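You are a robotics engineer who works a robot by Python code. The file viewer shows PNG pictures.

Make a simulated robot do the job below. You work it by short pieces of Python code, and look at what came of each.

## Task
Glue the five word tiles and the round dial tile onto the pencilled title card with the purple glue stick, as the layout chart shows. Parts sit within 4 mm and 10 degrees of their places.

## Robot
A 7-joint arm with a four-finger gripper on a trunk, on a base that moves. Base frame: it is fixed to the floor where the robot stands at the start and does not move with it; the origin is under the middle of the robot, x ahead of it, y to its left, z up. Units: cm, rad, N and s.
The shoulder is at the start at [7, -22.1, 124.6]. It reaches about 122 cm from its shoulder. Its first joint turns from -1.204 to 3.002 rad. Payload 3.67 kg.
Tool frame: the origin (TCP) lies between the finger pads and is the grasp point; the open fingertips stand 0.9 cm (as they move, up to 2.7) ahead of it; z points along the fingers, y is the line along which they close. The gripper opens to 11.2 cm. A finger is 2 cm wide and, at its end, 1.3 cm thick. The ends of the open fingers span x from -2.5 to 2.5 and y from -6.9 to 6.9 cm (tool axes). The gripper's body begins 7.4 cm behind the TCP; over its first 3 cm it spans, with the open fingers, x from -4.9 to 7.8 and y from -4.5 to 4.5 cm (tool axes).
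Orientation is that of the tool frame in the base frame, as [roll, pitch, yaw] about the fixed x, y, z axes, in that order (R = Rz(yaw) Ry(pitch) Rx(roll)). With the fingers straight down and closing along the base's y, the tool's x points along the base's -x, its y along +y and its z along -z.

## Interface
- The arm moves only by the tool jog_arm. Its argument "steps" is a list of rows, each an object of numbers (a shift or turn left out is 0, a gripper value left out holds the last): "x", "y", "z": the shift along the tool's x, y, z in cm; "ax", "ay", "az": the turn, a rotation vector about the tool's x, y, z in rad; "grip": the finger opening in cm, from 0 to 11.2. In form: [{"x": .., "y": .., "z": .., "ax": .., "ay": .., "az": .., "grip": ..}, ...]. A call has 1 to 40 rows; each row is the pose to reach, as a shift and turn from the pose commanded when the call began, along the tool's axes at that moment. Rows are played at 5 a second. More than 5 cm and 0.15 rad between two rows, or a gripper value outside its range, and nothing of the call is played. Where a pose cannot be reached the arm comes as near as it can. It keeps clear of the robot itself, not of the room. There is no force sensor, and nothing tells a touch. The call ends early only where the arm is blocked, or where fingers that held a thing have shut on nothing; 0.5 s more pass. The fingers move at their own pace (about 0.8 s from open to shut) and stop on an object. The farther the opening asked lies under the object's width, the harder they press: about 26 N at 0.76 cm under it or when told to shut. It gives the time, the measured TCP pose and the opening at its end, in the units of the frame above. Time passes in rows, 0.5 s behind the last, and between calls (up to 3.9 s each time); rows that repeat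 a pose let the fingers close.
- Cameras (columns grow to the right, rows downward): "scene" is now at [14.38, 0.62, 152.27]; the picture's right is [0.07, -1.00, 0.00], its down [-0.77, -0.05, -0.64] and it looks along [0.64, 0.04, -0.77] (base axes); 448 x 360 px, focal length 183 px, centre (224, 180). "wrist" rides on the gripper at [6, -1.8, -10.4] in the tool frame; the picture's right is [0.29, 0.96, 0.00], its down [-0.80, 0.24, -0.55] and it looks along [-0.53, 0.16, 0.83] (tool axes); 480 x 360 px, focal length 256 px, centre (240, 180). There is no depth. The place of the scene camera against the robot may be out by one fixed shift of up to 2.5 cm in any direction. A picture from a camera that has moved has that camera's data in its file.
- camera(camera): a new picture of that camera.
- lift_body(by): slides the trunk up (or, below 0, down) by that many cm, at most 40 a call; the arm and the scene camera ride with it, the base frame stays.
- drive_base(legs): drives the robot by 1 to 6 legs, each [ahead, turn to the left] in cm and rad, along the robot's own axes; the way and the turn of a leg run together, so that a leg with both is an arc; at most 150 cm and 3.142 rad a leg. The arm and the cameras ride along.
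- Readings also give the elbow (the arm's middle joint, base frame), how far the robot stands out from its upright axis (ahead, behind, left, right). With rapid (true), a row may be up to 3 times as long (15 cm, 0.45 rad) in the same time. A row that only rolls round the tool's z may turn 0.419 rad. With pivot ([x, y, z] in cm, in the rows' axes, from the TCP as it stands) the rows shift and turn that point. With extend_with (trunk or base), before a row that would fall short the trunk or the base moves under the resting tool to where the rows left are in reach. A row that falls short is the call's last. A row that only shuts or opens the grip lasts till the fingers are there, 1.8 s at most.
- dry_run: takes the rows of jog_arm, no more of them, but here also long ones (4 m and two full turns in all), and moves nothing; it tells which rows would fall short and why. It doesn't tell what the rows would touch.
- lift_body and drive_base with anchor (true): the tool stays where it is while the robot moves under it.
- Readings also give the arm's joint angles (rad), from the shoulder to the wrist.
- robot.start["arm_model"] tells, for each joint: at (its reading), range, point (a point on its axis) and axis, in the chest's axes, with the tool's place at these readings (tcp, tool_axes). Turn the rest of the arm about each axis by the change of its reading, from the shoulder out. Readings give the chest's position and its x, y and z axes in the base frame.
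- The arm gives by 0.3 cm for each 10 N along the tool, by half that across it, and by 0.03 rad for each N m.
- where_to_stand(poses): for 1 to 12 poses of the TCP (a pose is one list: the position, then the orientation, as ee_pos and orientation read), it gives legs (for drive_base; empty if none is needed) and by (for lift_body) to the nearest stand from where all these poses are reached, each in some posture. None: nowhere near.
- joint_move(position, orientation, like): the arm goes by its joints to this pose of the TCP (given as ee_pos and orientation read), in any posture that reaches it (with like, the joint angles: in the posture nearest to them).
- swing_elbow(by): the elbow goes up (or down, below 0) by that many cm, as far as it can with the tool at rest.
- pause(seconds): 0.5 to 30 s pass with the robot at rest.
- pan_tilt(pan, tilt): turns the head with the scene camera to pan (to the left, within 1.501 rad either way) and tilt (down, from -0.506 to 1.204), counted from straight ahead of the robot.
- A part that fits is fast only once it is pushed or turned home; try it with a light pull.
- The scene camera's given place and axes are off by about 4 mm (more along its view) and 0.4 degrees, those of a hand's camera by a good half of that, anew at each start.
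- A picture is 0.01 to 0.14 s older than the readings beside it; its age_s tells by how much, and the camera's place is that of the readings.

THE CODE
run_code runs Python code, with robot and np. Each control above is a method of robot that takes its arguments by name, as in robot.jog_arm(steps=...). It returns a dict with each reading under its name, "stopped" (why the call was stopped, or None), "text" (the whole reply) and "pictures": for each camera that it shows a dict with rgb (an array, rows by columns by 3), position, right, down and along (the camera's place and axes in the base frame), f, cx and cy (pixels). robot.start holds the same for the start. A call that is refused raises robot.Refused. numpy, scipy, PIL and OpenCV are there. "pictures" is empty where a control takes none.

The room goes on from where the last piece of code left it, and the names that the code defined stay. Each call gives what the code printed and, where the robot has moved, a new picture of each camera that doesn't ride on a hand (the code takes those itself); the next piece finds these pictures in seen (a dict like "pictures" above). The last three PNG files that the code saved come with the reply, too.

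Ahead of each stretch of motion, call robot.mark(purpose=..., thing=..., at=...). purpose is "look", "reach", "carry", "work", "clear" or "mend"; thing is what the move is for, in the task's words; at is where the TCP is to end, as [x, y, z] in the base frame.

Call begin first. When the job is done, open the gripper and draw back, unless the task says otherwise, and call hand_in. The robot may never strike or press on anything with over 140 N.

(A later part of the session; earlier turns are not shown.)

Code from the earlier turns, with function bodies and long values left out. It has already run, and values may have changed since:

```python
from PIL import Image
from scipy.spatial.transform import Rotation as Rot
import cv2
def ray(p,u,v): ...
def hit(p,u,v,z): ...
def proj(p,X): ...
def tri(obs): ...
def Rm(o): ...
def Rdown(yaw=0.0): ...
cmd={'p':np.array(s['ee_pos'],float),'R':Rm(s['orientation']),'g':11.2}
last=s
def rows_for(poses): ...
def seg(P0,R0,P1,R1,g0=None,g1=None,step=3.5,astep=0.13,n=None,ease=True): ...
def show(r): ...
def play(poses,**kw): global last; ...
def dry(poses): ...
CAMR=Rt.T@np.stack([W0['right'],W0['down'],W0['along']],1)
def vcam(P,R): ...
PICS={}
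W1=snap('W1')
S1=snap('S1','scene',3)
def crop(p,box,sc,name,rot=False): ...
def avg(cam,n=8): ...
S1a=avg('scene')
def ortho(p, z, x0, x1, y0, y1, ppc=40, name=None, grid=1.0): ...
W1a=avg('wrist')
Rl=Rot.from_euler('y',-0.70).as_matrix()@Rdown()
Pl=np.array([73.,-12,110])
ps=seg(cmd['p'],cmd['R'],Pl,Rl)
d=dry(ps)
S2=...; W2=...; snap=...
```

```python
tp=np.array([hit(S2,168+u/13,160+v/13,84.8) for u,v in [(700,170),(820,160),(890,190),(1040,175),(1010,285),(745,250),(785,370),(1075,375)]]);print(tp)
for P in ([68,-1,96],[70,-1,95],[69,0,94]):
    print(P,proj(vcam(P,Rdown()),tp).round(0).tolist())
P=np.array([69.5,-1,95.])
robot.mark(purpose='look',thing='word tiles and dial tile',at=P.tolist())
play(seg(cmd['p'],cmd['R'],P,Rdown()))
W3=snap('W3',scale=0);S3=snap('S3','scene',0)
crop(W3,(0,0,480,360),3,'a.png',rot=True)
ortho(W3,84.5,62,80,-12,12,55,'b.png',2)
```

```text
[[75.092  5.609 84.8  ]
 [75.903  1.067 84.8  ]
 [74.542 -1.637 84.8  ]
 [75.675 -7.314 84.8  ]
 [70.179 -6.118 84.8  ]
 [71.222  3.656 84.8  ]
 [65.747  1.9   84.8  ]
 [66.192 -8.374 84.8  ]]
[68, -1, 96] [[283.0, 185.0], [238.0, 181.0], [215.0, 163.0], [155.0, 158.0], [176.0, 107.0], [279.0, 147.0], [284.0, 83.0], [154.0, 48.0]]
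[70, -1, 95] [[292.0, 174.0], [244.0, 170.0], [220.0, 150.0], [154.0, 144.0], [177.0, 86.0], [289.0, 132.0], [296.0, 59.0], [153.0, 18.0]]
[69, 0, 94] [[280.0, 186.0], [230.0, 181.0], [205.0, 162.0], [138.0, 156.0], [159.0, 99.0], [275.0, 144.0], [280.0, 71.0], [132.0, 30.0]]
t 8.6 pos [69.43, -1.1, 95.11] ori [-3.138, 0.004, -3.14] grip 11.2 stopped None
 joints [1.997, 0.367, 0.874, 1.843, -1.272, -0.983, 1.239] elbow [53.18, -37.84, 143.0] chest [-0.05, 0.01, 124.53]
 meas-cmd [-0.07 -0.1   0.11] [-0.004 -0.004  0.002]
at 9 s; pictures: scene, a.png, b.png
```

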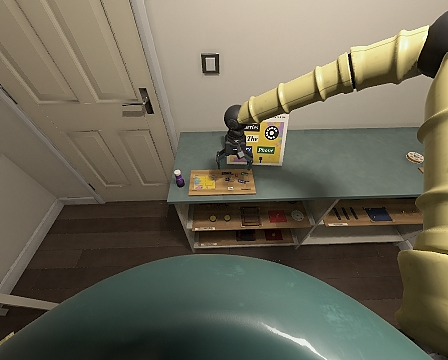

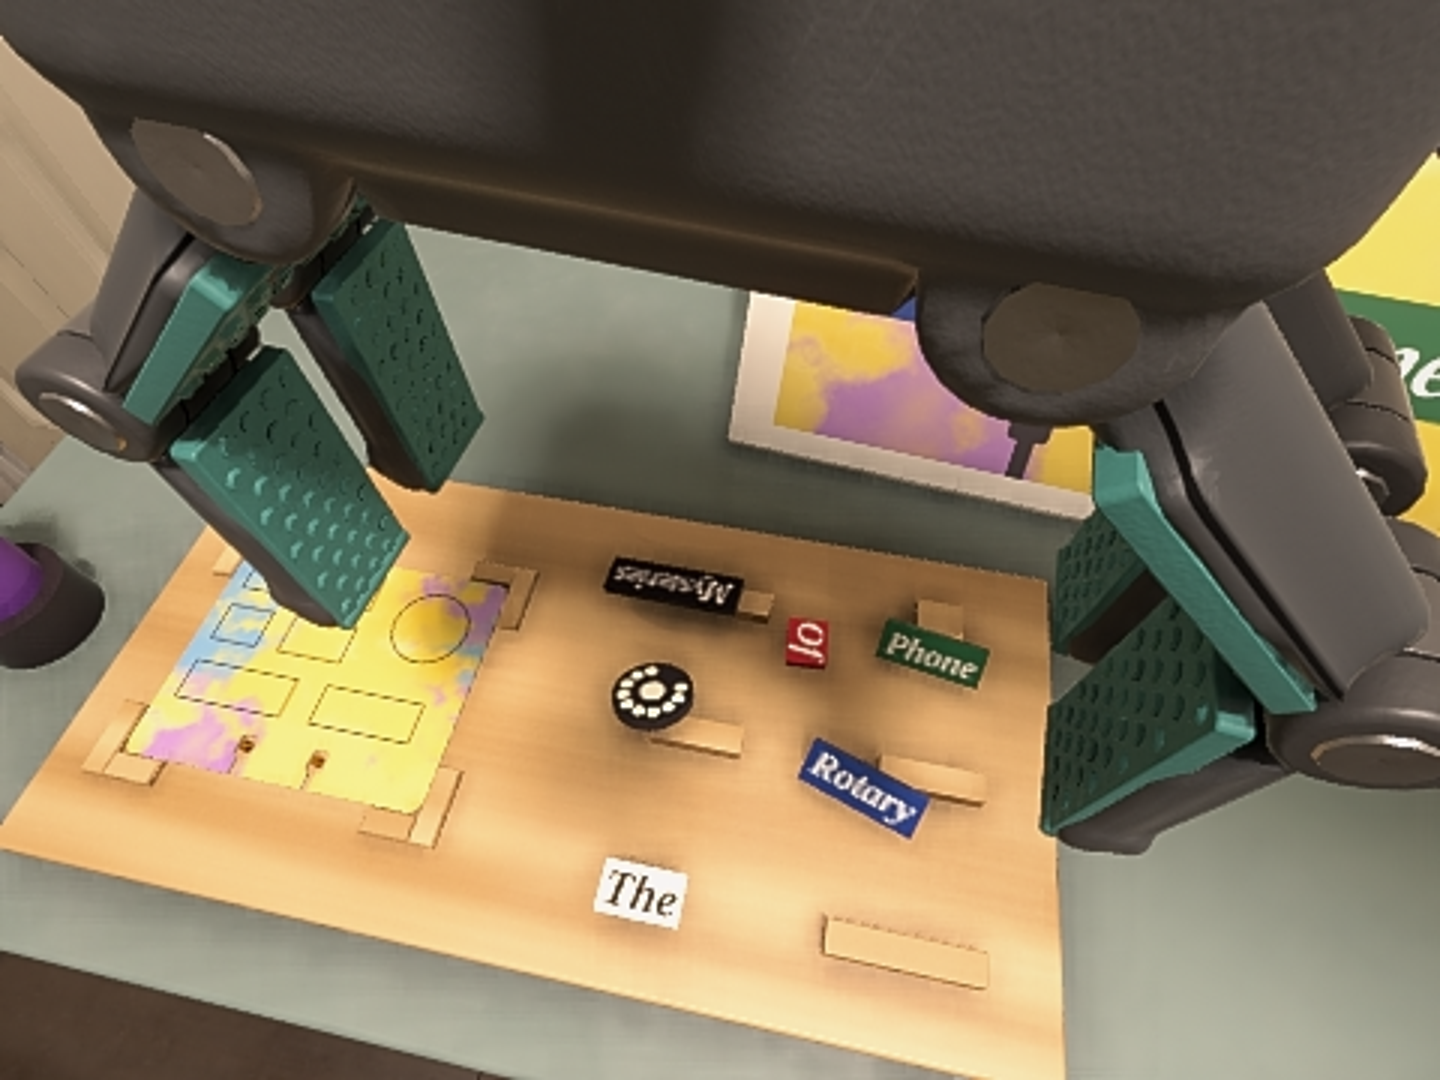

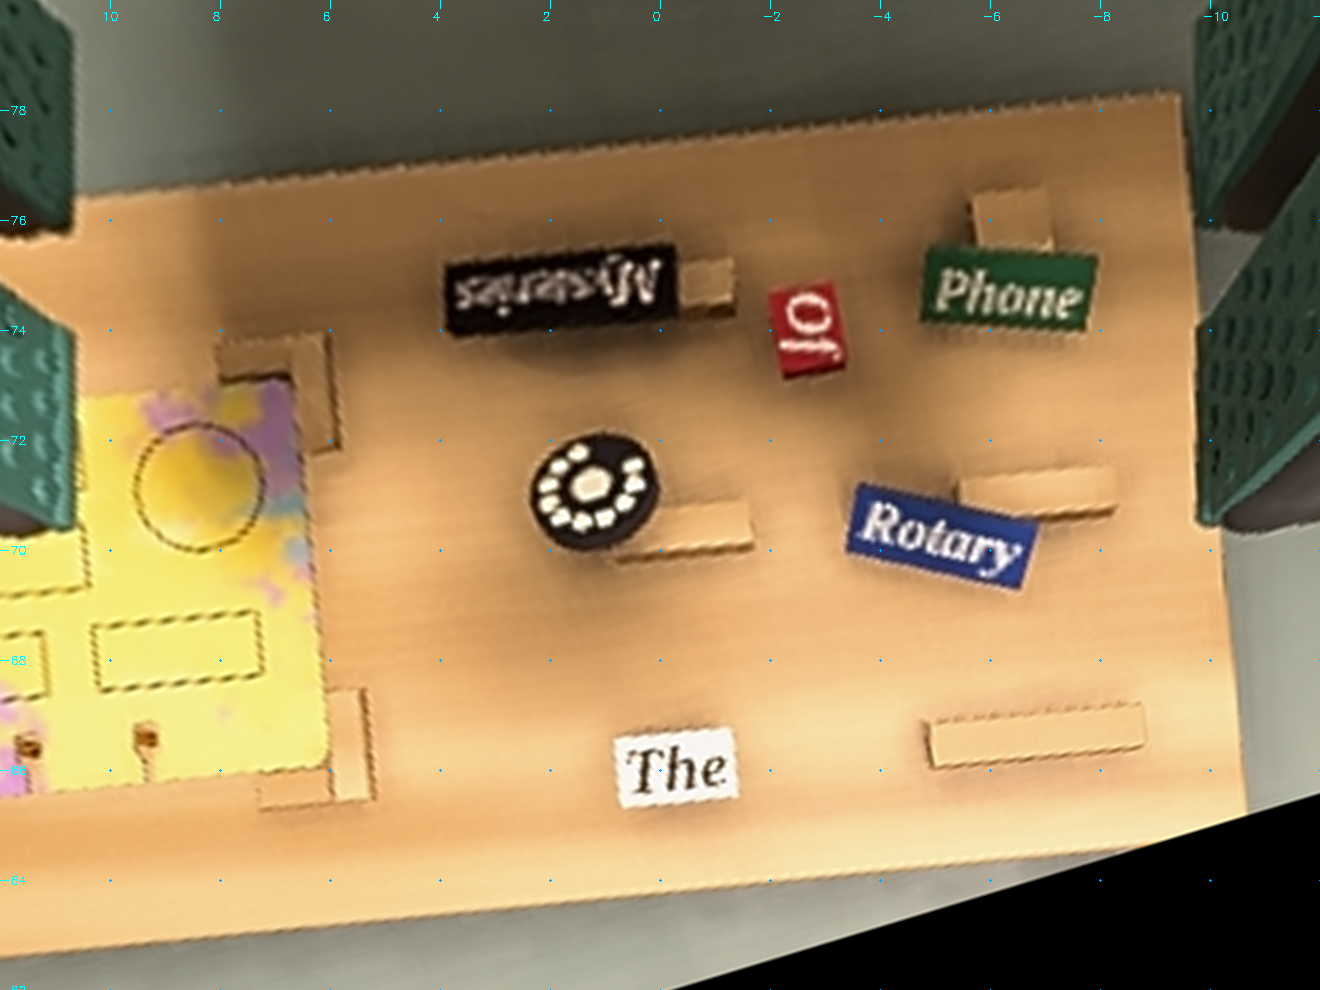

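```python
W1a.update({k:W1[k] for k in ('ee','eo','cmdp','cmdR')});PICS['W1']=W1a;W1=W1a
def o2px(p,z,x1,y1,ppc,u,v): return proj(p,[x1-v/ppc,y1-u/ppc,z])
def pair(a,b):
    return tri([(W1,*o2px(W1,84.5,80,30,32,*a)),(W3,*o2px(W3,84.5,80,12,55,*b))])
print('circle',pair((602,286),(199,487)))
print('phone TL',pair((538,370),(93,625)))
print('phone BR',pair((640,399),(263,674)))
print('pin',pair((571,436),(146,738)))
print('pin',pair((501,441),(29,747)))
print('The TL',pair((868,431),(614,737)));print('The BR',pair((942,468),(739,796)))
print('Rot TL',pair((1009,283),(859,484)));print('Rot BL',pair((998,321),(846,550)))
print('board corner',tri([(W1,125+864/6,30+97/6),(W3,480+15/3,360-845/3)]))
crop(W3,(150,60,300,175),9,'a.png',rot=True)
a=ortho(W1,81,64,78,6,22,60,None,0);b=ortho(W3,81,64,78,6,22,60,None,0)
Image.fromarray(((a.astype(int)+b)//2).astype(np.uint8)).save('b.png')
```

```text
circle (array([72.618, 10.479, 80.703]), [array([ 0.1, -0.5]), array([-0.2,  0.6])])
phone TL (array([69.638, 12.766, 80.68 ]), [array([ 0.1, -0.4]), array([-0.2,  0.4])])
phone BR (array([68.592,  9.111, 80.681]), [array([ 0. , -0.5]), array([-0.2,  0.6])])
pin (array([67.226, 11.59 , 80.752]), [array([ 0.1, -0.7]), array([-0.3,  0.8])])
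pin (array([67.037, 14.092, 80.766]), [array([ 0.1, -0.8]), array([-0.3,  0.8])])
The TL (array([67.155,  1.4  , 81.596]), [array([-0.1, -1.2]), array([-0.3,  1.4])])
The BR (array([65.907, -1.19 , 81.564]), [array([-0.1, -1. ]), array([-0.2,  1.1])])
Rot TL (array([72.472, -3.694, 81.282]), [array([ 0.1, -0.6]), array([-0.1,  0.7])])
Rot BL (array([71.17 , -3.419, 81.116]), [array([ 0., -1.]), array([-0.2,  1.1])])
board corner (array([62.031, 19.889, 80.644]), [array([ 0.1, -0.9]), array([-0.6,  1. ])])
at 9 s; pictures: a.png, b.png
```

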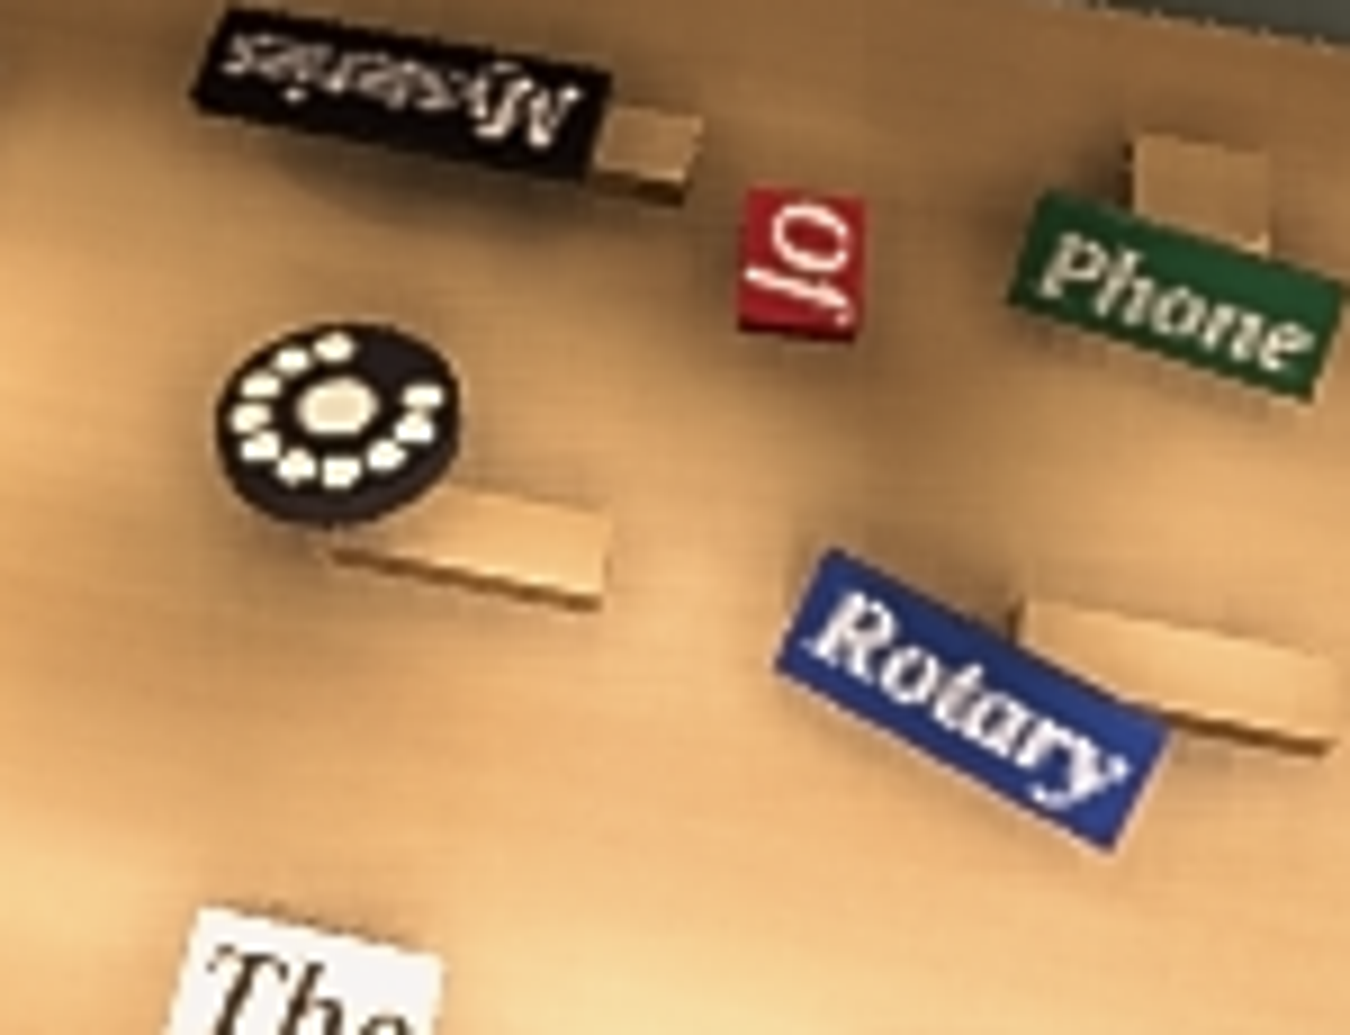

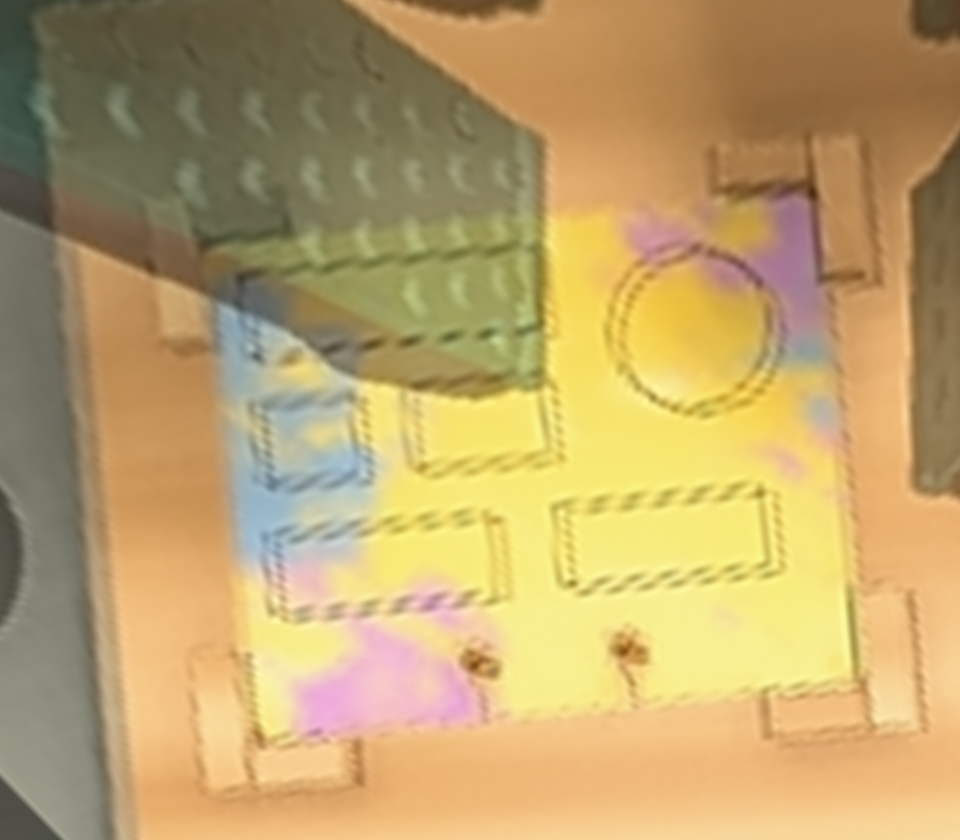

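```python
def cropg(p,box,sc,name=None,step=10,marks=None,lines=None):
    im=Image.fromarray(p['rgb'].astype(np.uint8)).crop(box); im=np.array(im.resize((int(im.width*sc),int(im.height*sc)),Image.BICUBIC))
    if step:
        for u in range(int(np.ceil(box[0]/step)*step),box[2],step):
            x=int((u-box[0])*sc);cv2.putText(im,str(u),(x-12,14),0,0.45,(0,255,255),1)
            for v in range(int(np.ceil(box[1]/step)*step),box[3],step):
                cv2.circle(im,(x,int((v-box[1])*sc)),1,(0,255,255),-1)
        for v in range(int(np.ceil(box[1]/step)*step),box[3],step):
            cv2.putText(im,str(v),(2,int((v-box[1])*sc)+4),0,0.45,(0,255,255),1)
    if marks is not None:
        for u,v in marks: cv2.drawMarker(im,(int((u-box[0])*sc),int((v-box[1])*sc)),(255,0,0),0,9,1)
    if lines is not None:
        for L in lines:
            q=((np.array(L)-box[:2])*sc*16).astype(np.int32); cv2.polylines(im,[q],True,(255,0,255),1,cv2.LINE_AA,4)
    if name: Image.fromarray(im).save(name)
    return im
cropg(W2,(305,140,435,295),7,'a.png');cropg(W2,(50,65,150,205),8,'b.png')
def tcam(): return vcam([0,0,0],np.eye(3))
def hitplane(p,u,v,n,d):
    o,dd=ray(p,u,v); n=np.asarray(n,float); return o+dd*(d-o@n)/(dd@n)
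for (a,b),y in [((355,622),5.6),((410,537),5.6),((442,487),5.6),((484,416),5.6),((1043,828),-5.6),((1048,705),-5.6),((1054,648),-5.6),((1057,555),-5.6)]:
    print(hitplane(tcam(),480-a/3,360-b/3,[0,1,0],y))
for k in ('W1','W2','W3'):
    q=PICS[k];Rt=Rm(q['eo']);print(Rt.T@(q['position']-q['ee']),Rot.from_matrix(CAMR.T@Rt.T@np.stack([q['right'],q['down'],q['along']],1)).as_rotvec())
cropg(W1,(262,95,330,175),14,'c.png')
```

```text
[2.036 5.6   0.974]
[0.247 5.6   1.007]
[-0.932  5.6    1.019]
[-2.713  5.6    0.939]
[ 2.011 -5.6    1.282]
[-0.014 -5.6    1.426]
[-1.012 -5.6    1.316]
[-3.046 -5.6    1.486]
[  5.9    -1.947 -10.277] [-0.003  0.001 -0.002]
[  5.988  -1.789 -10.24 ] [ 0.     0.001 -0.001]
[  5.982  -2.028 -10.337] [0.002 0.003 0.   ]
at 9 s; pictures: a.png, b.png, c.png
```

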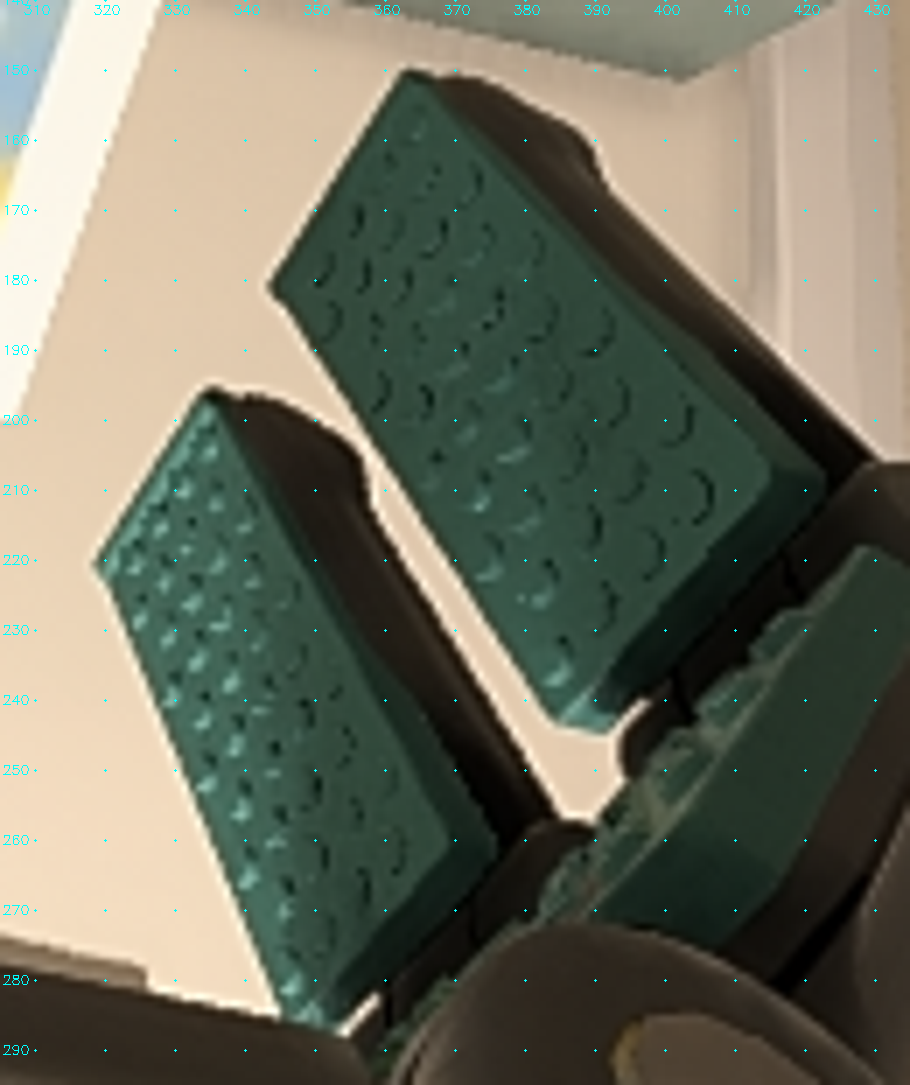

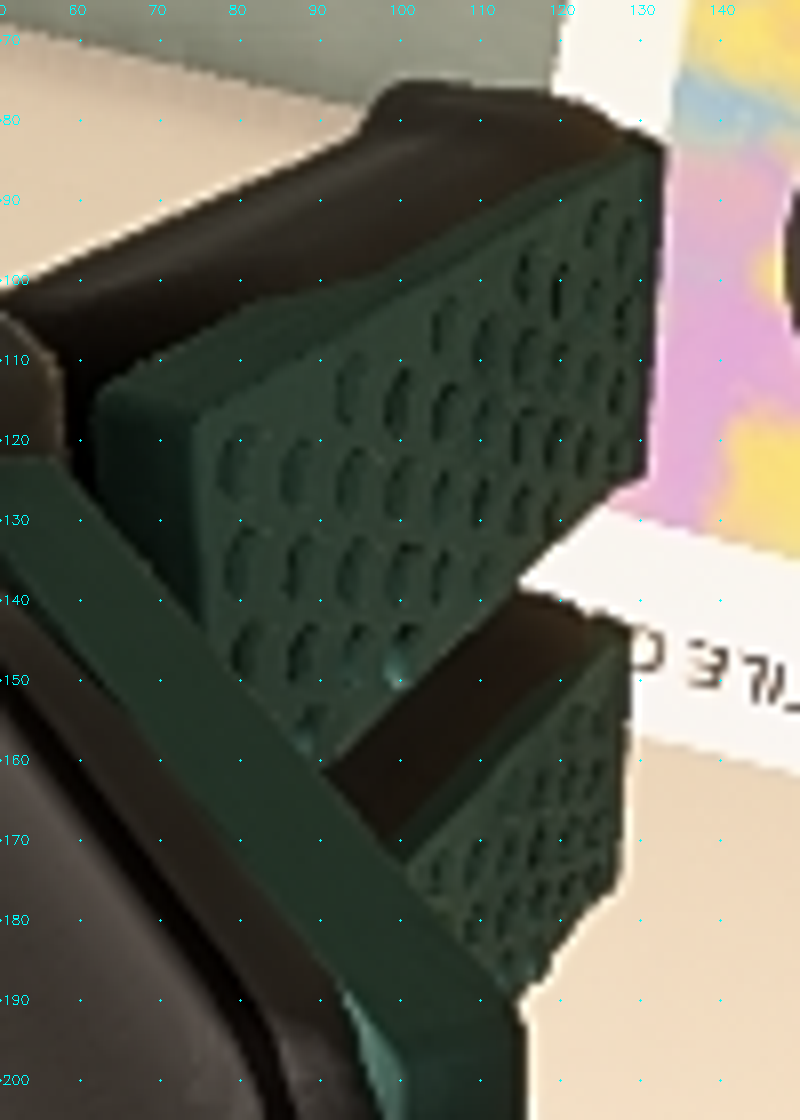

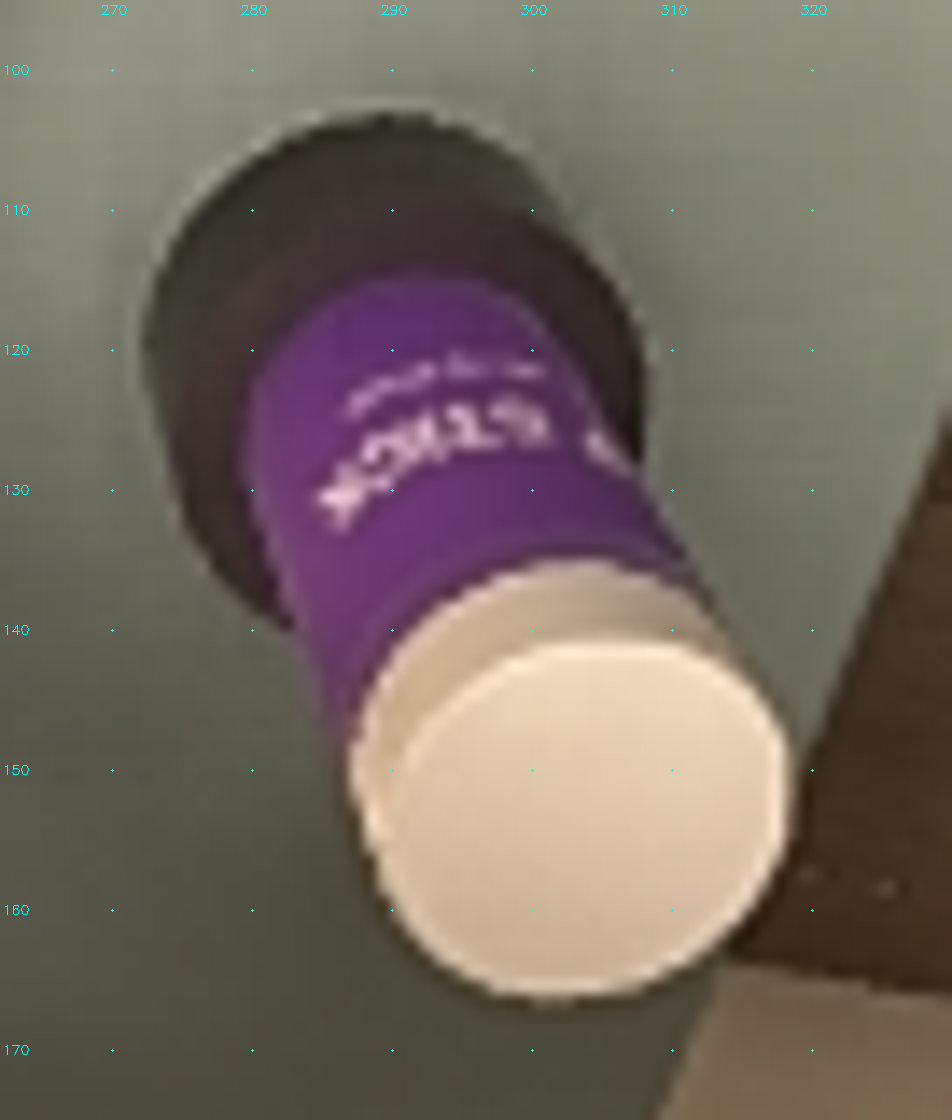

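```python
from scipy.optimize import least_squares
from scipy.ndimage import map_coordinates, gaussian_filter
# outlines: first guess from the W1 ortho picture (z=84.5, 32 px/cm), moved to z=80.7
def o1(u,v,z=80.7): return hit(W1,*o2px(W1,84.5,80,30,32,u,v),z)
Q={'Mysteries':[(391,258),(531,248),(534,289),(394,299)],'Of':[(396,318),(444,315),(447,356),(399,359)],'The':[(467,313),(534,308),(537,348),(470,353)],
   'Rotary':[(402,381),(509,373),(513,413),(405,421)],'Phone':[(538,368),(637,360),(640,399),(541,408)]}
yaw0=np.radians(4.4); C0=o1(530,350)
def cardR(yaw):  # columns u, v, n
    return np.array([[np.sin(yaw),np.cos(yaw),0],[-np.cos(yaw),np.sin(yaw),0],[0,0,1.]])
LAY={}
for k,q in Q.items():
    c=(np.array([o1(*a) for a in q])-C0)@cardR(yaw0)
    LAY[k]=np.array([c[:,0].mean(),c[:,1].mean(),(c[1,0]+c[2,0]-c[0,0]-c[3,0])/2,(c[0,1]+c[1,1]-c[2,1]-c[3,1])/2])
c=(o1(602,286)-C0)@cardR(yaw0);LAY['Dial']=np.array([c[0],c[1],2.75,2.75])
CARD=dict(o=C0,yaw=yaw0)
def c2w(uv,h=0.0,card=None):
    card=card or CARD; uv=np.asarray(uv,float)
    return card['o']+np.concatenate([uv,np.full(uv.shape[:-1]+(1,),h)],-1)@cardR(card['yaw']).T
def outline_samples(ds=0.12):
    out=[]
    for k,(cu,cv,w,h) in LAY.items():
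        if k=='Dial':
            for a in np.arange(0,2*np.pi,ds/(w/2)):
                n=np.array([np.cos(a),np.sin(a)]);out.append((k,4,np.array([cu,cv])+n*w/2,n))
        else:
            for e,(n,L,D) in enumerate([((1,0),h,w),((-1,0),h,w),((0,1),w,h),((0,-1),w,h)]):
                n=np.array(n,float);t=np.array([-n[1],n[0]])
                for a in np.arange(-L/2+.22,L/2-.21,ds): out.append((k,e,np.array([cu,cv])+n*D/2+t*a,n))
    return out
def samp(img,uv,order=1): return map_coordinates(img,[uv[...,1]-.5,uv[...,0]-.5],order=order,mode='nearest')
def ridge_obs(p,cam=None,rng=0.28,skip=(),minI=110):
    cam=cam or p
    g=p['rgbf']@np.array([.35,.55,.1]); obs=[]
    ts=np.linspace(-rng,rng,41)
    for k,e,c,n in outline_samples():
        if k in skip: continue
        uv=proj(cam,c2w(c+ts[:,None]*n))
        if uv.min()<2 or uv[:,0].max()>478 or uv[:,1].max()>358: continue
        I=samp(g,uv); i=I.argmin()
        if i<5 or i>35: continue
        lo=min(I[:i].max(),I[i:].max())
        if lo<minI or lo-I[i]<12: continue
        wt=np.clip(I[i]+0.7*(lo-I[i])-I,0,None)
        a=i;b=i
        while a>0 and wt[a-1]>0:a-=1
        while b<40 and wt[b+1]>0:b+=1
        obs.append((k,e,(uv[a:b+1]*wt[a:b+1,None]).sum(0)/wt[a:b+1].sum()))
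    return obs
def hits(p,uv,z):
    uv=np.asarray(uv,float)
    d=p['along']+np.outer((uv[:,0]-p['cx'])/p['f'],p['right'])+np.outer((uv[:,1]-p['cy'])/p['f'],p['down'])
    return p['position']+d*((z-p['position'][2])/d[:,2])[:,None]
NAMES=['Mysteries','Of','The','Rotary','Phone','Dial']
def pack_obs(obs): return np.array([NAMES.index(o[0]) for o in obs]),np.array([o[1] for o in obs]),np.array([o[2] for o in obs])
def ridge_res(cam,po,card,L):
    ki,e,uv=po
    c=((hits(cam,uv,card['o'][2])-card['o'])@cardR(card['yaw']))[:,:2]-L[ki,:2]
    w=L[ki,2]/2;h=L[ki,3]/2
    return np.choose(e,[c[:,0]-w,-c[:,0]-w,c[:,1]-h,-c[:,1]-h,np.hypot(c[:,0],c[:,1])-w])
for nm,pp in (('W1',W1),('W3',W3)):
    ob=ridge_obs(pp);po=pack_obs(ob);pp['po']=po
    L0=np.array([LAY[k] for k in NAMES])
    f=least_squares(lambda x:np.r_[ridge_res(pp,po,CARD,x.reshape(6,4)),0.01*(x-L0.ravel())],L0.ravel(),loss='soft_l1',f_scale=0.02)
    print(nm,len(ob),np.median(abs(f.fun)));print(f.x.reshape(6,4))
    if nm=='W1':
        for i,k in enumerate(NAMES): LAY[k]=f.x.reshape(6,4)[i]
print(CARD)
# chart homography from tile corners
CH={'Mysteries':[(547,586),(801,653),(783,728),(526,657)],'Of':[(511,694),(599,718),(580,796),(488,770)],'Rotary':[(472,815),(673,877),(653,961),(447,893)],'Phone':[(732,898),(937,962),(920,1052),(711,981)]}
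def corners(k):
    cu,cv,w,h=LAY[k];return np.array([[cu-w/2,cv+h/2],[cu+w/2,cv+h/2],[cu+w/2,cv-h/2],[cu-w/2,cv-h/2]])
src=np.concatenate([corners(k) for k in CH]);dst=np.concatenate([np.array([480,360])-np.array(CH[k])/3 for k in CH])
HC,_=cv2.findHomography(src,dst);print(np.round(cv2.perspectiveTransform(src[None],HC)[0]-dst,1).tolist())
ppc=100;us=-5.5+(np.arange(1100)+.5)/ppc;vs=4.5-(np.arange(900)+.5)/ppc
G=np.stack(np.meshgrid(us,vs),-1);m=cv2.perspectiveTransform(G,HC).astype(np.float32)-.5
CHART=cv2.remap(W2['rgb'],m[...,0],m[...,1],cv2.INTER_CUBIC);im=CHART.copy()
for k in NAMES[:5]: cv2.polylines(im,[((corners(k)*[1,-1]+[5.5,4.5])*ppc).astype(np.int32)],True,(255,0,255),1)
cv2.circle(im,tuple(((LAY['Dial'][:2]*[1,-1]+[5.5,4.5])*ppc).astype(int).tolist()),int(LAY['Dial'][2]*50),(255,0,255),1)
Image.fromarray(im).save('a.png')
cropg(W3,(280,50,460,190),7,'b.png',marks=W3['po'][2])
```

```text
W1 400 0.01711136229211141
[[-2.215  2.895  4.996  1.388]
 [-3.827  0.723  1.678  1.372]
 [-0.958  0.786  2.342  1.376]
 [-2.724 -1.478  3.799  1.369]
 [ 2.018 -1.379  3.511  1.368]
 [ 2.762  2.087  2.696  2.75 ]]
W3 289 0.014679408122829751
[[-2.318  2.775  4.87   1.447]
 [-3.861  0.576  1.689  1.377]
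 [-0.966  0.633  2.359  1.378]
 [-2.742 -1.632  3.82   1.368]
 [ 2.024 -1.536  3.53   1.37 ]
 [ 2.761  1.935  2.693  2.75 ]]
{'o': array([70.396, 13.058, 80.7  ]), 'yaw': np.float64(0.07679448708775051)}
[[-0.8, 0.6], [0.0, -0.4], [0.7, -0.3], [0.2, 1.1], [-0.8, -0.5], [0.6, -0.9], [2.3, 0.0], [-0.1, 0.4], [-0.9, -0.1], [-0.1, -1.3], [1.1, -0.9], [-0.2, -0.1], [-1.0, 1.1], [-0.6, 0.0], [0.1, 0.4], [-0.5, 0.8]]
at 9 s; pictures: a.png, b.png
```

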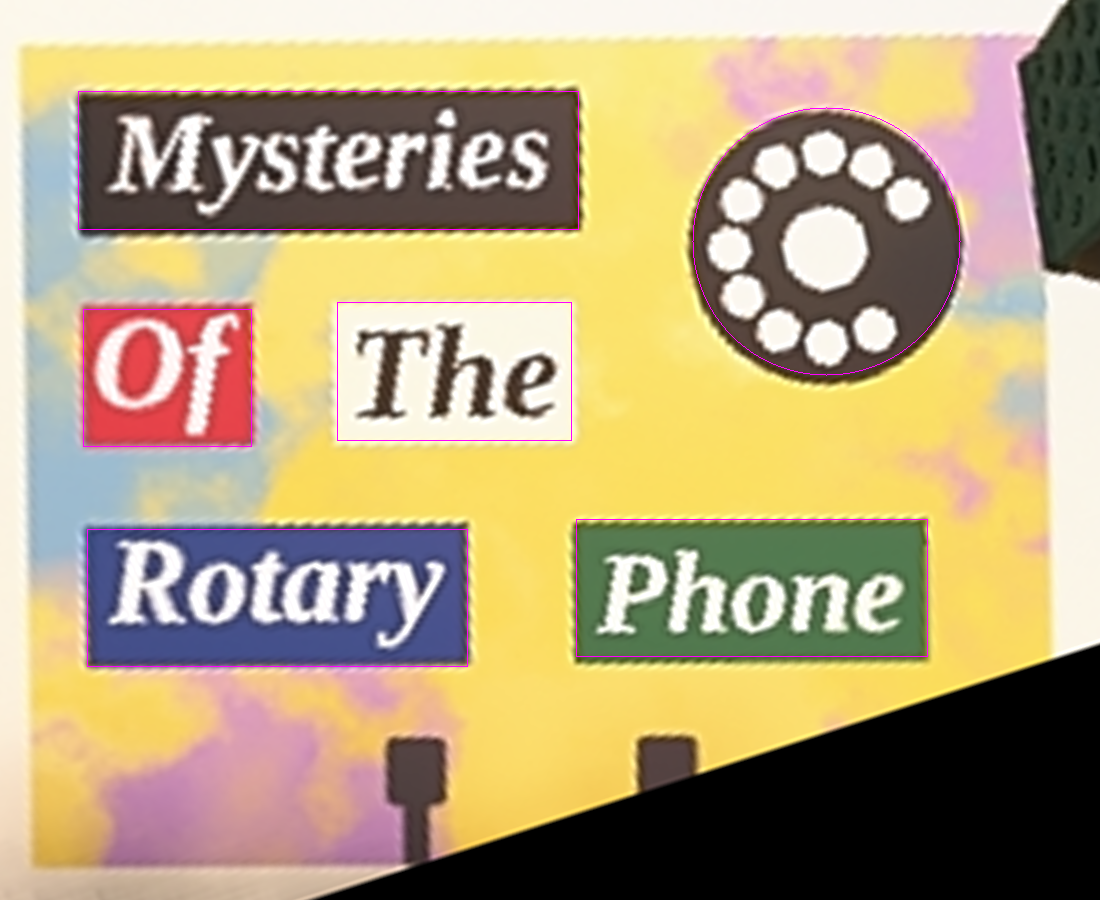

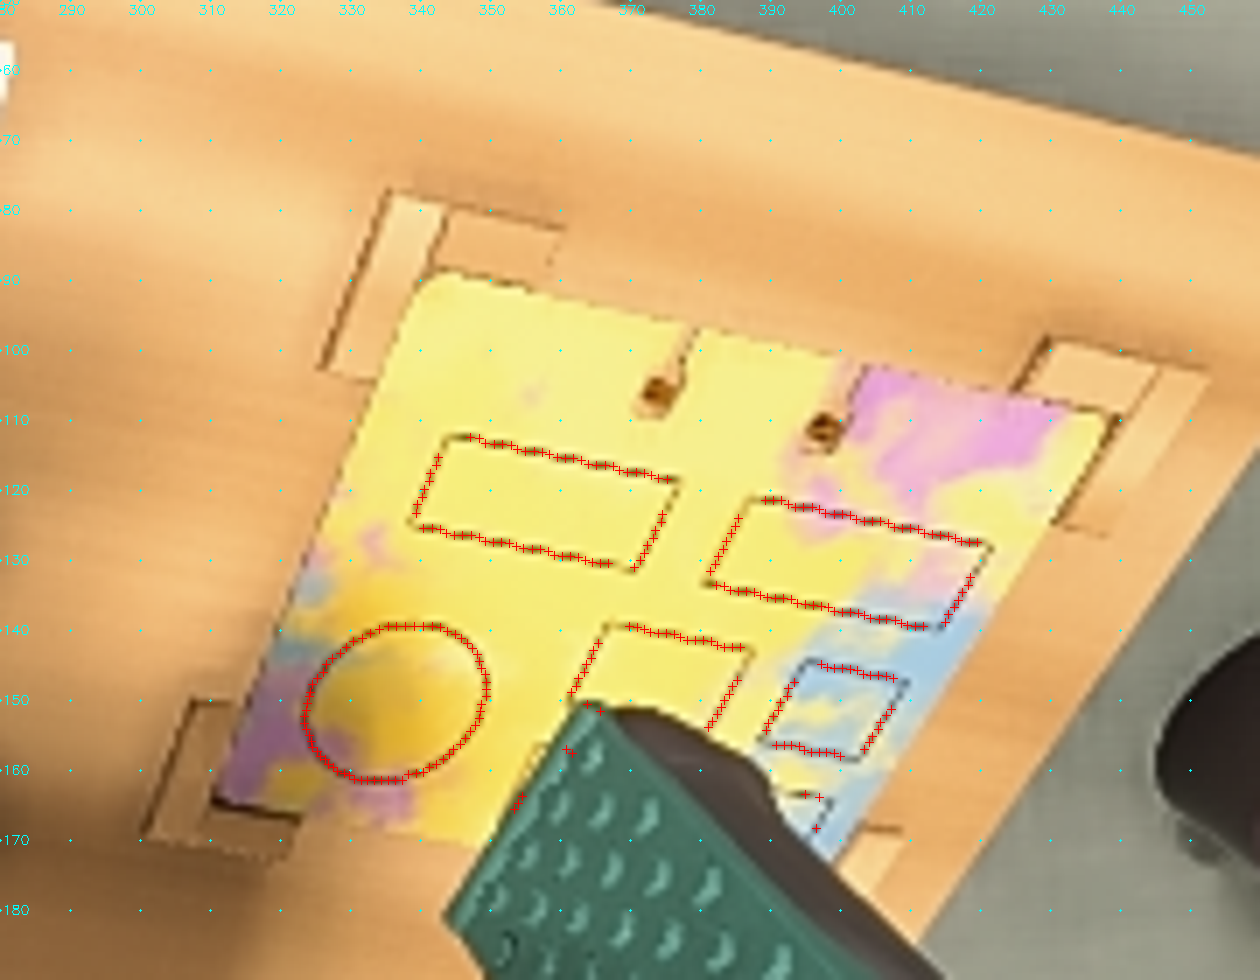

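```python
BOX={'Mysteries':(78,90,580,234),'Of':(82,303,254,446),'The':(336,301,573,443),'Rotary':(84,523,469,667),'Phone':(574,519,929,661)}
DIM={k:np.array([LAY[k][2]+0.02,1.39]) for k in NAMES[:5]};DIM['Dial']=np.array([2.71,2.71])
TEX={}
for k,(a,b,c,d) in BOX.items():
    t=CHART[b:d,a:c].astype(float)@np.array([.2,.5,.3]); inner=t[8:-8,8:-8]
    bg=np.median(inner); fg=np.percentile(inner,3 if k=='The' else 95)
    t=np.clip((t-bg)/(fg-bg),0,1); t[:9]=0;t[-8:]=0;t[:,:9]=0;t[:,-9:]=0; t[t<0.12]=0; TEX[k]=t
gx,gy=np.meshgrid((np.arange(271)+.5)/100-1.355,1.355-(np.arange(271)+.5)/100)
t=(np.hypot(gx,gy)<0.425)
for a in np.radians(np.arange(30,301,30)): t|=np.hypot(gx-0.955*np.cos(a),gy-0.955*np.sin(a))<0.21
TEX['Dial']=t.astype(float)
TH=0.4
def tileR(x): return Rot.from_rotvec([x[3],x[4],0]).as_matrix()@cardR(x[5])   # x: top centre xyz, tilt about base x,y, yaw
def render(k,cam,C,R,roi,th,ss=4):
    u0,v0,u1,v1=roi
    us=u0+(np.arange((u1-u0)*ss)+.5)/ss;vs=v0+(np.arange((v1-v0)*ss)+.5)/ss
    U,V=np.meshgrid(us,vs)
    d=(cam['along']+((U-240)/cam['f'])[...,None]*cam['right']+((V-180)/cam['f'])[...,None]*cam['down'])@R
    o=(cam['position']-C)@R
    w,h=DIM[k]; soft=np.linalg.norm(o)/cam['f']/ss*1.2
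    def at(z): 
        tt=(z-o[2])/d[...,2]; return o[0]+tt*d[...,0],o[1]+tt*d[...,1]
    def sd(x,y): return (np.hypot(x,y)-w/2) if k=='Dial' else np.maximum(abs(x)-w/2,abs(y)-h/2)
    x,y=at(0); top=np.clip(.5-sd(x,y)/soft,0,1)
    xb,yb=at(-th); m=sd(x,y)
    for a in np.linspace(0,1,9)[1:]: m=np.minimum(m,sd(x+(xb-x)*a,y+(yb-y)*a))
    al=np.clip(.5-m/soft,0,1); side=al-top
    T=TEX[k]; ink=map_coordinates(T,[(0.5-y/h)*T.shape[0]-.5,(x/w+.5)*T.shape[1]-.5],order=1,mode='constant')*top
    sx=np.ones_like(x) if k=='Dial' else np.clip(.5+((abs(x)-w/2)/(abs(xb-x)+1e-6)-(abs(y)-h/2)/(abs(yb-y)+1e-6))*5,0,1)
    xn=(U-U.mean())/(u1-u0);yn=(V-V.mean())/(v1-v0);bg=1-al
    B=np.stack([top,ink,side*sx,side*(1-sx),bg,bg*xn,bg*yn,bg*xn*yn,bg*xn*xn,bg*yn*yn],-1)
    return B.reshape(v1-v0,ss,u1-u0,ss,-1).mean((1,3))
def tile_pts(k,C,R,th=None,z=None):
    th=TH if th is None else th
    w,h=DIM[k]
    if k=='Dial': a=np.linspace(0,2*np.pi,24,endpoint=False);q=np.stack([np.cos(a),np.sin(a)],1)*w/2
    else: q=np.array([[-w,h],[w,h],[w,-h],[-w,-h]])/2
    return [C+np.c_[q,np.full(len(q),zz)]@R.T for zz in (0,-th)]
def psf(B):
    g=gaussian_filter(B,(0.45,0.45,0),mode='nearest'); return g+0.7*(g-gaussian_filter(g,(1.2,1.2,0),mode='nearest'))
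def view_setup(k,p,cam,C,R,occ=None,dil=3):
    uv=proj(cam,np.concatenate(tile_pts(k,C,R)))
    roi=(max(0,int(uv[:,0].min())-6),max(0,int(uv[:,1].min())-6),min(480,int(uv[:,0].max())+7),min(360,int(uv[:,1].max())+7))
    B=render(k,cam,C,R,roi,TH);m=cv2.dilate((B[...,4]<.7).astype(np.uint8),cv2.getStructuringElement(cv2.MORPH_ELLIPSE,(2*dil+1,2*dil+1)))>0
    if occ is not None: m&=~occ[roi[1]:roi[3],roi[0]:roi[2]]
    return roi,m,p['rgbf'][roi[1]:roi[3],roi[0]:roi[2]]
def view_res(k,cam,C,R,th,st,ret=False):
    roi,m,I=st;B=psf(render(k,cam,C,R,roi,th));A=B[m]
    Pr=np.zeros((2,10));Pr[0,2]=Pr[1,3]=1;Pr[:,0]=-0.55;Pr*=1.5
    co=np.linalg.lstsq(np.r_[A,Pr],np.r_[I[m],np.zeros((2,3))],rcond=None)[0]
    if ret: return B@co
    return ((A@co-I[m])/12).ravel()
def fit_tile(k,x0,views,fitth=False,prior=None,it=2,vis=None,sig=(3,3,0.5,.5,.5,1)):
    x=np.r_[x0[:6],TH];xi=x.copy() if prior is None else np.r_[prior,TH]
    sg=np.r_[sig,0.2 if fitth else 1e-3]
    for _ in range(it):
        sts=[view_setup(k,p,cam,x[:3],tileR(x),occ) for p,cam,occ in views]
        def res(dx):
            y=x+dx
            return np.concatenate([view_res(k,cam,y[:3],tileR(y),y[6],st) for (p,cam,occ),st in zip(views,sts)]+[(y-xi)/sg*3])
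        def jac(dx):
            e=np.array([.01,.01,.01,.01,.01,.005,.01]);return np.stack([(res(dx+np.eye(7)[i]*e[i])-res(dx-np.eye(7)[i]*e[i]))/(2*e[i]) for i in range(7)],1)
        f=least_squares(res,np.zeros(7),jac=jac,loss='soft_l1',x_scale=0.05,max_nfev=18);x=x+f.x
    sd=np.sqrt(np.diag(np.linalg.inv(f.jac.T@f.jac)))*3
    R=tileR(x);tp,bt=tile_pts(k,x[:3],R,x[6])
    print(k,'C',x[:3],'tilt',np.degrees(x[3:5]).round(1),'yaw',np.degrees(x[5]).round(1),'th',x[6].round(3),'rms',(12*np.sqrt((f.fun**2).mean())).round(1),'sd',sd[:3],np.degrees(sd[3:6]).round(1),'bottom z',bt[:,2].round(2) if k!='Dial' else (bt[:,2].min().round(2),bt[:,2].max().round(2)))
    if vis is not None:
        for (p,cam,occ),st in zip(views,sts):
            M=view_res(k,cam,x[:3],R,x[6],st,True); M[~st[1]]=128
            vis.append(np.clip(np.concatenate([st[2],M],1),0,255).astype(np.uint8))
    return x
def sheet(vis,name,sc=5,W=1400):
    ims=[Image.fromarray(v).resize((v.shape[1]*sc,v.shape[0]*sc),Image.BICUBIC) for v in vis]
    x=y=h=0;pos=[]
    for im in ims:
        if x+im.width>W and x>0: x=0;y+=h+5;h=0
        pos.append((x,y));x+=im.width+10;h=max(h,im.height)
    S=Image.new('RGB',(max(W,max(i.width for i in ims)),y+h))
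    for im,q in zip(ims,pos): S.paste(im,q)
    S.save(name)
def o3(u,v,z): return hit(W3,*o2px(W3,84.5,80,12,55,u,v),z)
C1=dict(W1);C1['position']=W1['position']-cardR(yaw0)@[0.005,0.152,0]
T={'The':np.r_[o3(676,767,81.58),0,0,np.radians(4.5)],'Of':np.r_[o3(807,326,81.1),0,0,np.radians(-82)],'Mysteries':np.r_[o3(561,286,81.1),0,0,np.radians(185)],
   'Phone':np.r_[o3(1010,290,81.25),0,-0.3,np.radians(-4)],'Rotary':np.r_[o3(942,537,81.2),0,-0.2,np.radians(-12)],'Dial':np.r_[o3(591,485,81.3),0,0.2,np.radians(80)]}
vis=[]
for k in T:
    views=[(W3,W3,None)]+([(W1,C1,None)] if k in('The','Rotary') else [])
    T[k]=fit_tile(k,T[k],views,fitth=k in('Rotary','Of'),vis=vis)
sheet(vis,'a.png')
```

```text
The C [66.417  0.089 81.59 ] tilt [-1.5 -1.9] yaw 4.9 th 0.4 rms 20.9 sd [0.003 0.002 0.005] [0.4 0.8 0.2] bottom z [81.18 81.24 81.2  81.14]
Of C [75.347 -2.618 81.919] tilt [0.9 1.2] yaw -80.7 th 0.264 rms 10.2 sd [0.062 0.005 0.119] [1.6 1.  0.7] bottom z [81.63 81.66 81.68 81.65]
Mysteries C [76.299  2.514 81.765] tilt [-9.2  1.8] yaw 179.2 th 0.4 rms 19.7 sd [0.047 0.02  0.087] [0.5 1.1 0.4] bottom z [81.79 80.99 80.95 81.75]
Phone C [76.401 -6.821 81.326] tilt [ -1.4 -22.3] yaw -3.8 th 0.4 rms 18.6 sd [0.038 0.011 0.071] [1.5 2.  0.5] bottom z [81.22 81.22 80.69 80.7 ]
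Rotary C [71.206 -5.385 81.26 ] tilt [ -4.5 -13.7] yaw -13.6 th 0.525 rms 31.2 sd [0.004 0.003 0.008] [0.6 0.7 0.2] bottom z [80.88 80.96 80.62 80.54]
Dial C [72.325  1.881 81.437] tilt [-9.6 21. ] yaw 83.7 th 0.4 rms 14.9 sd [0.005 0.003 0.012] [0.2 0.2 0.2] bottom z (np.float64(80.54), np.float64(81.6))
at 9 s; pictures: a.png
```

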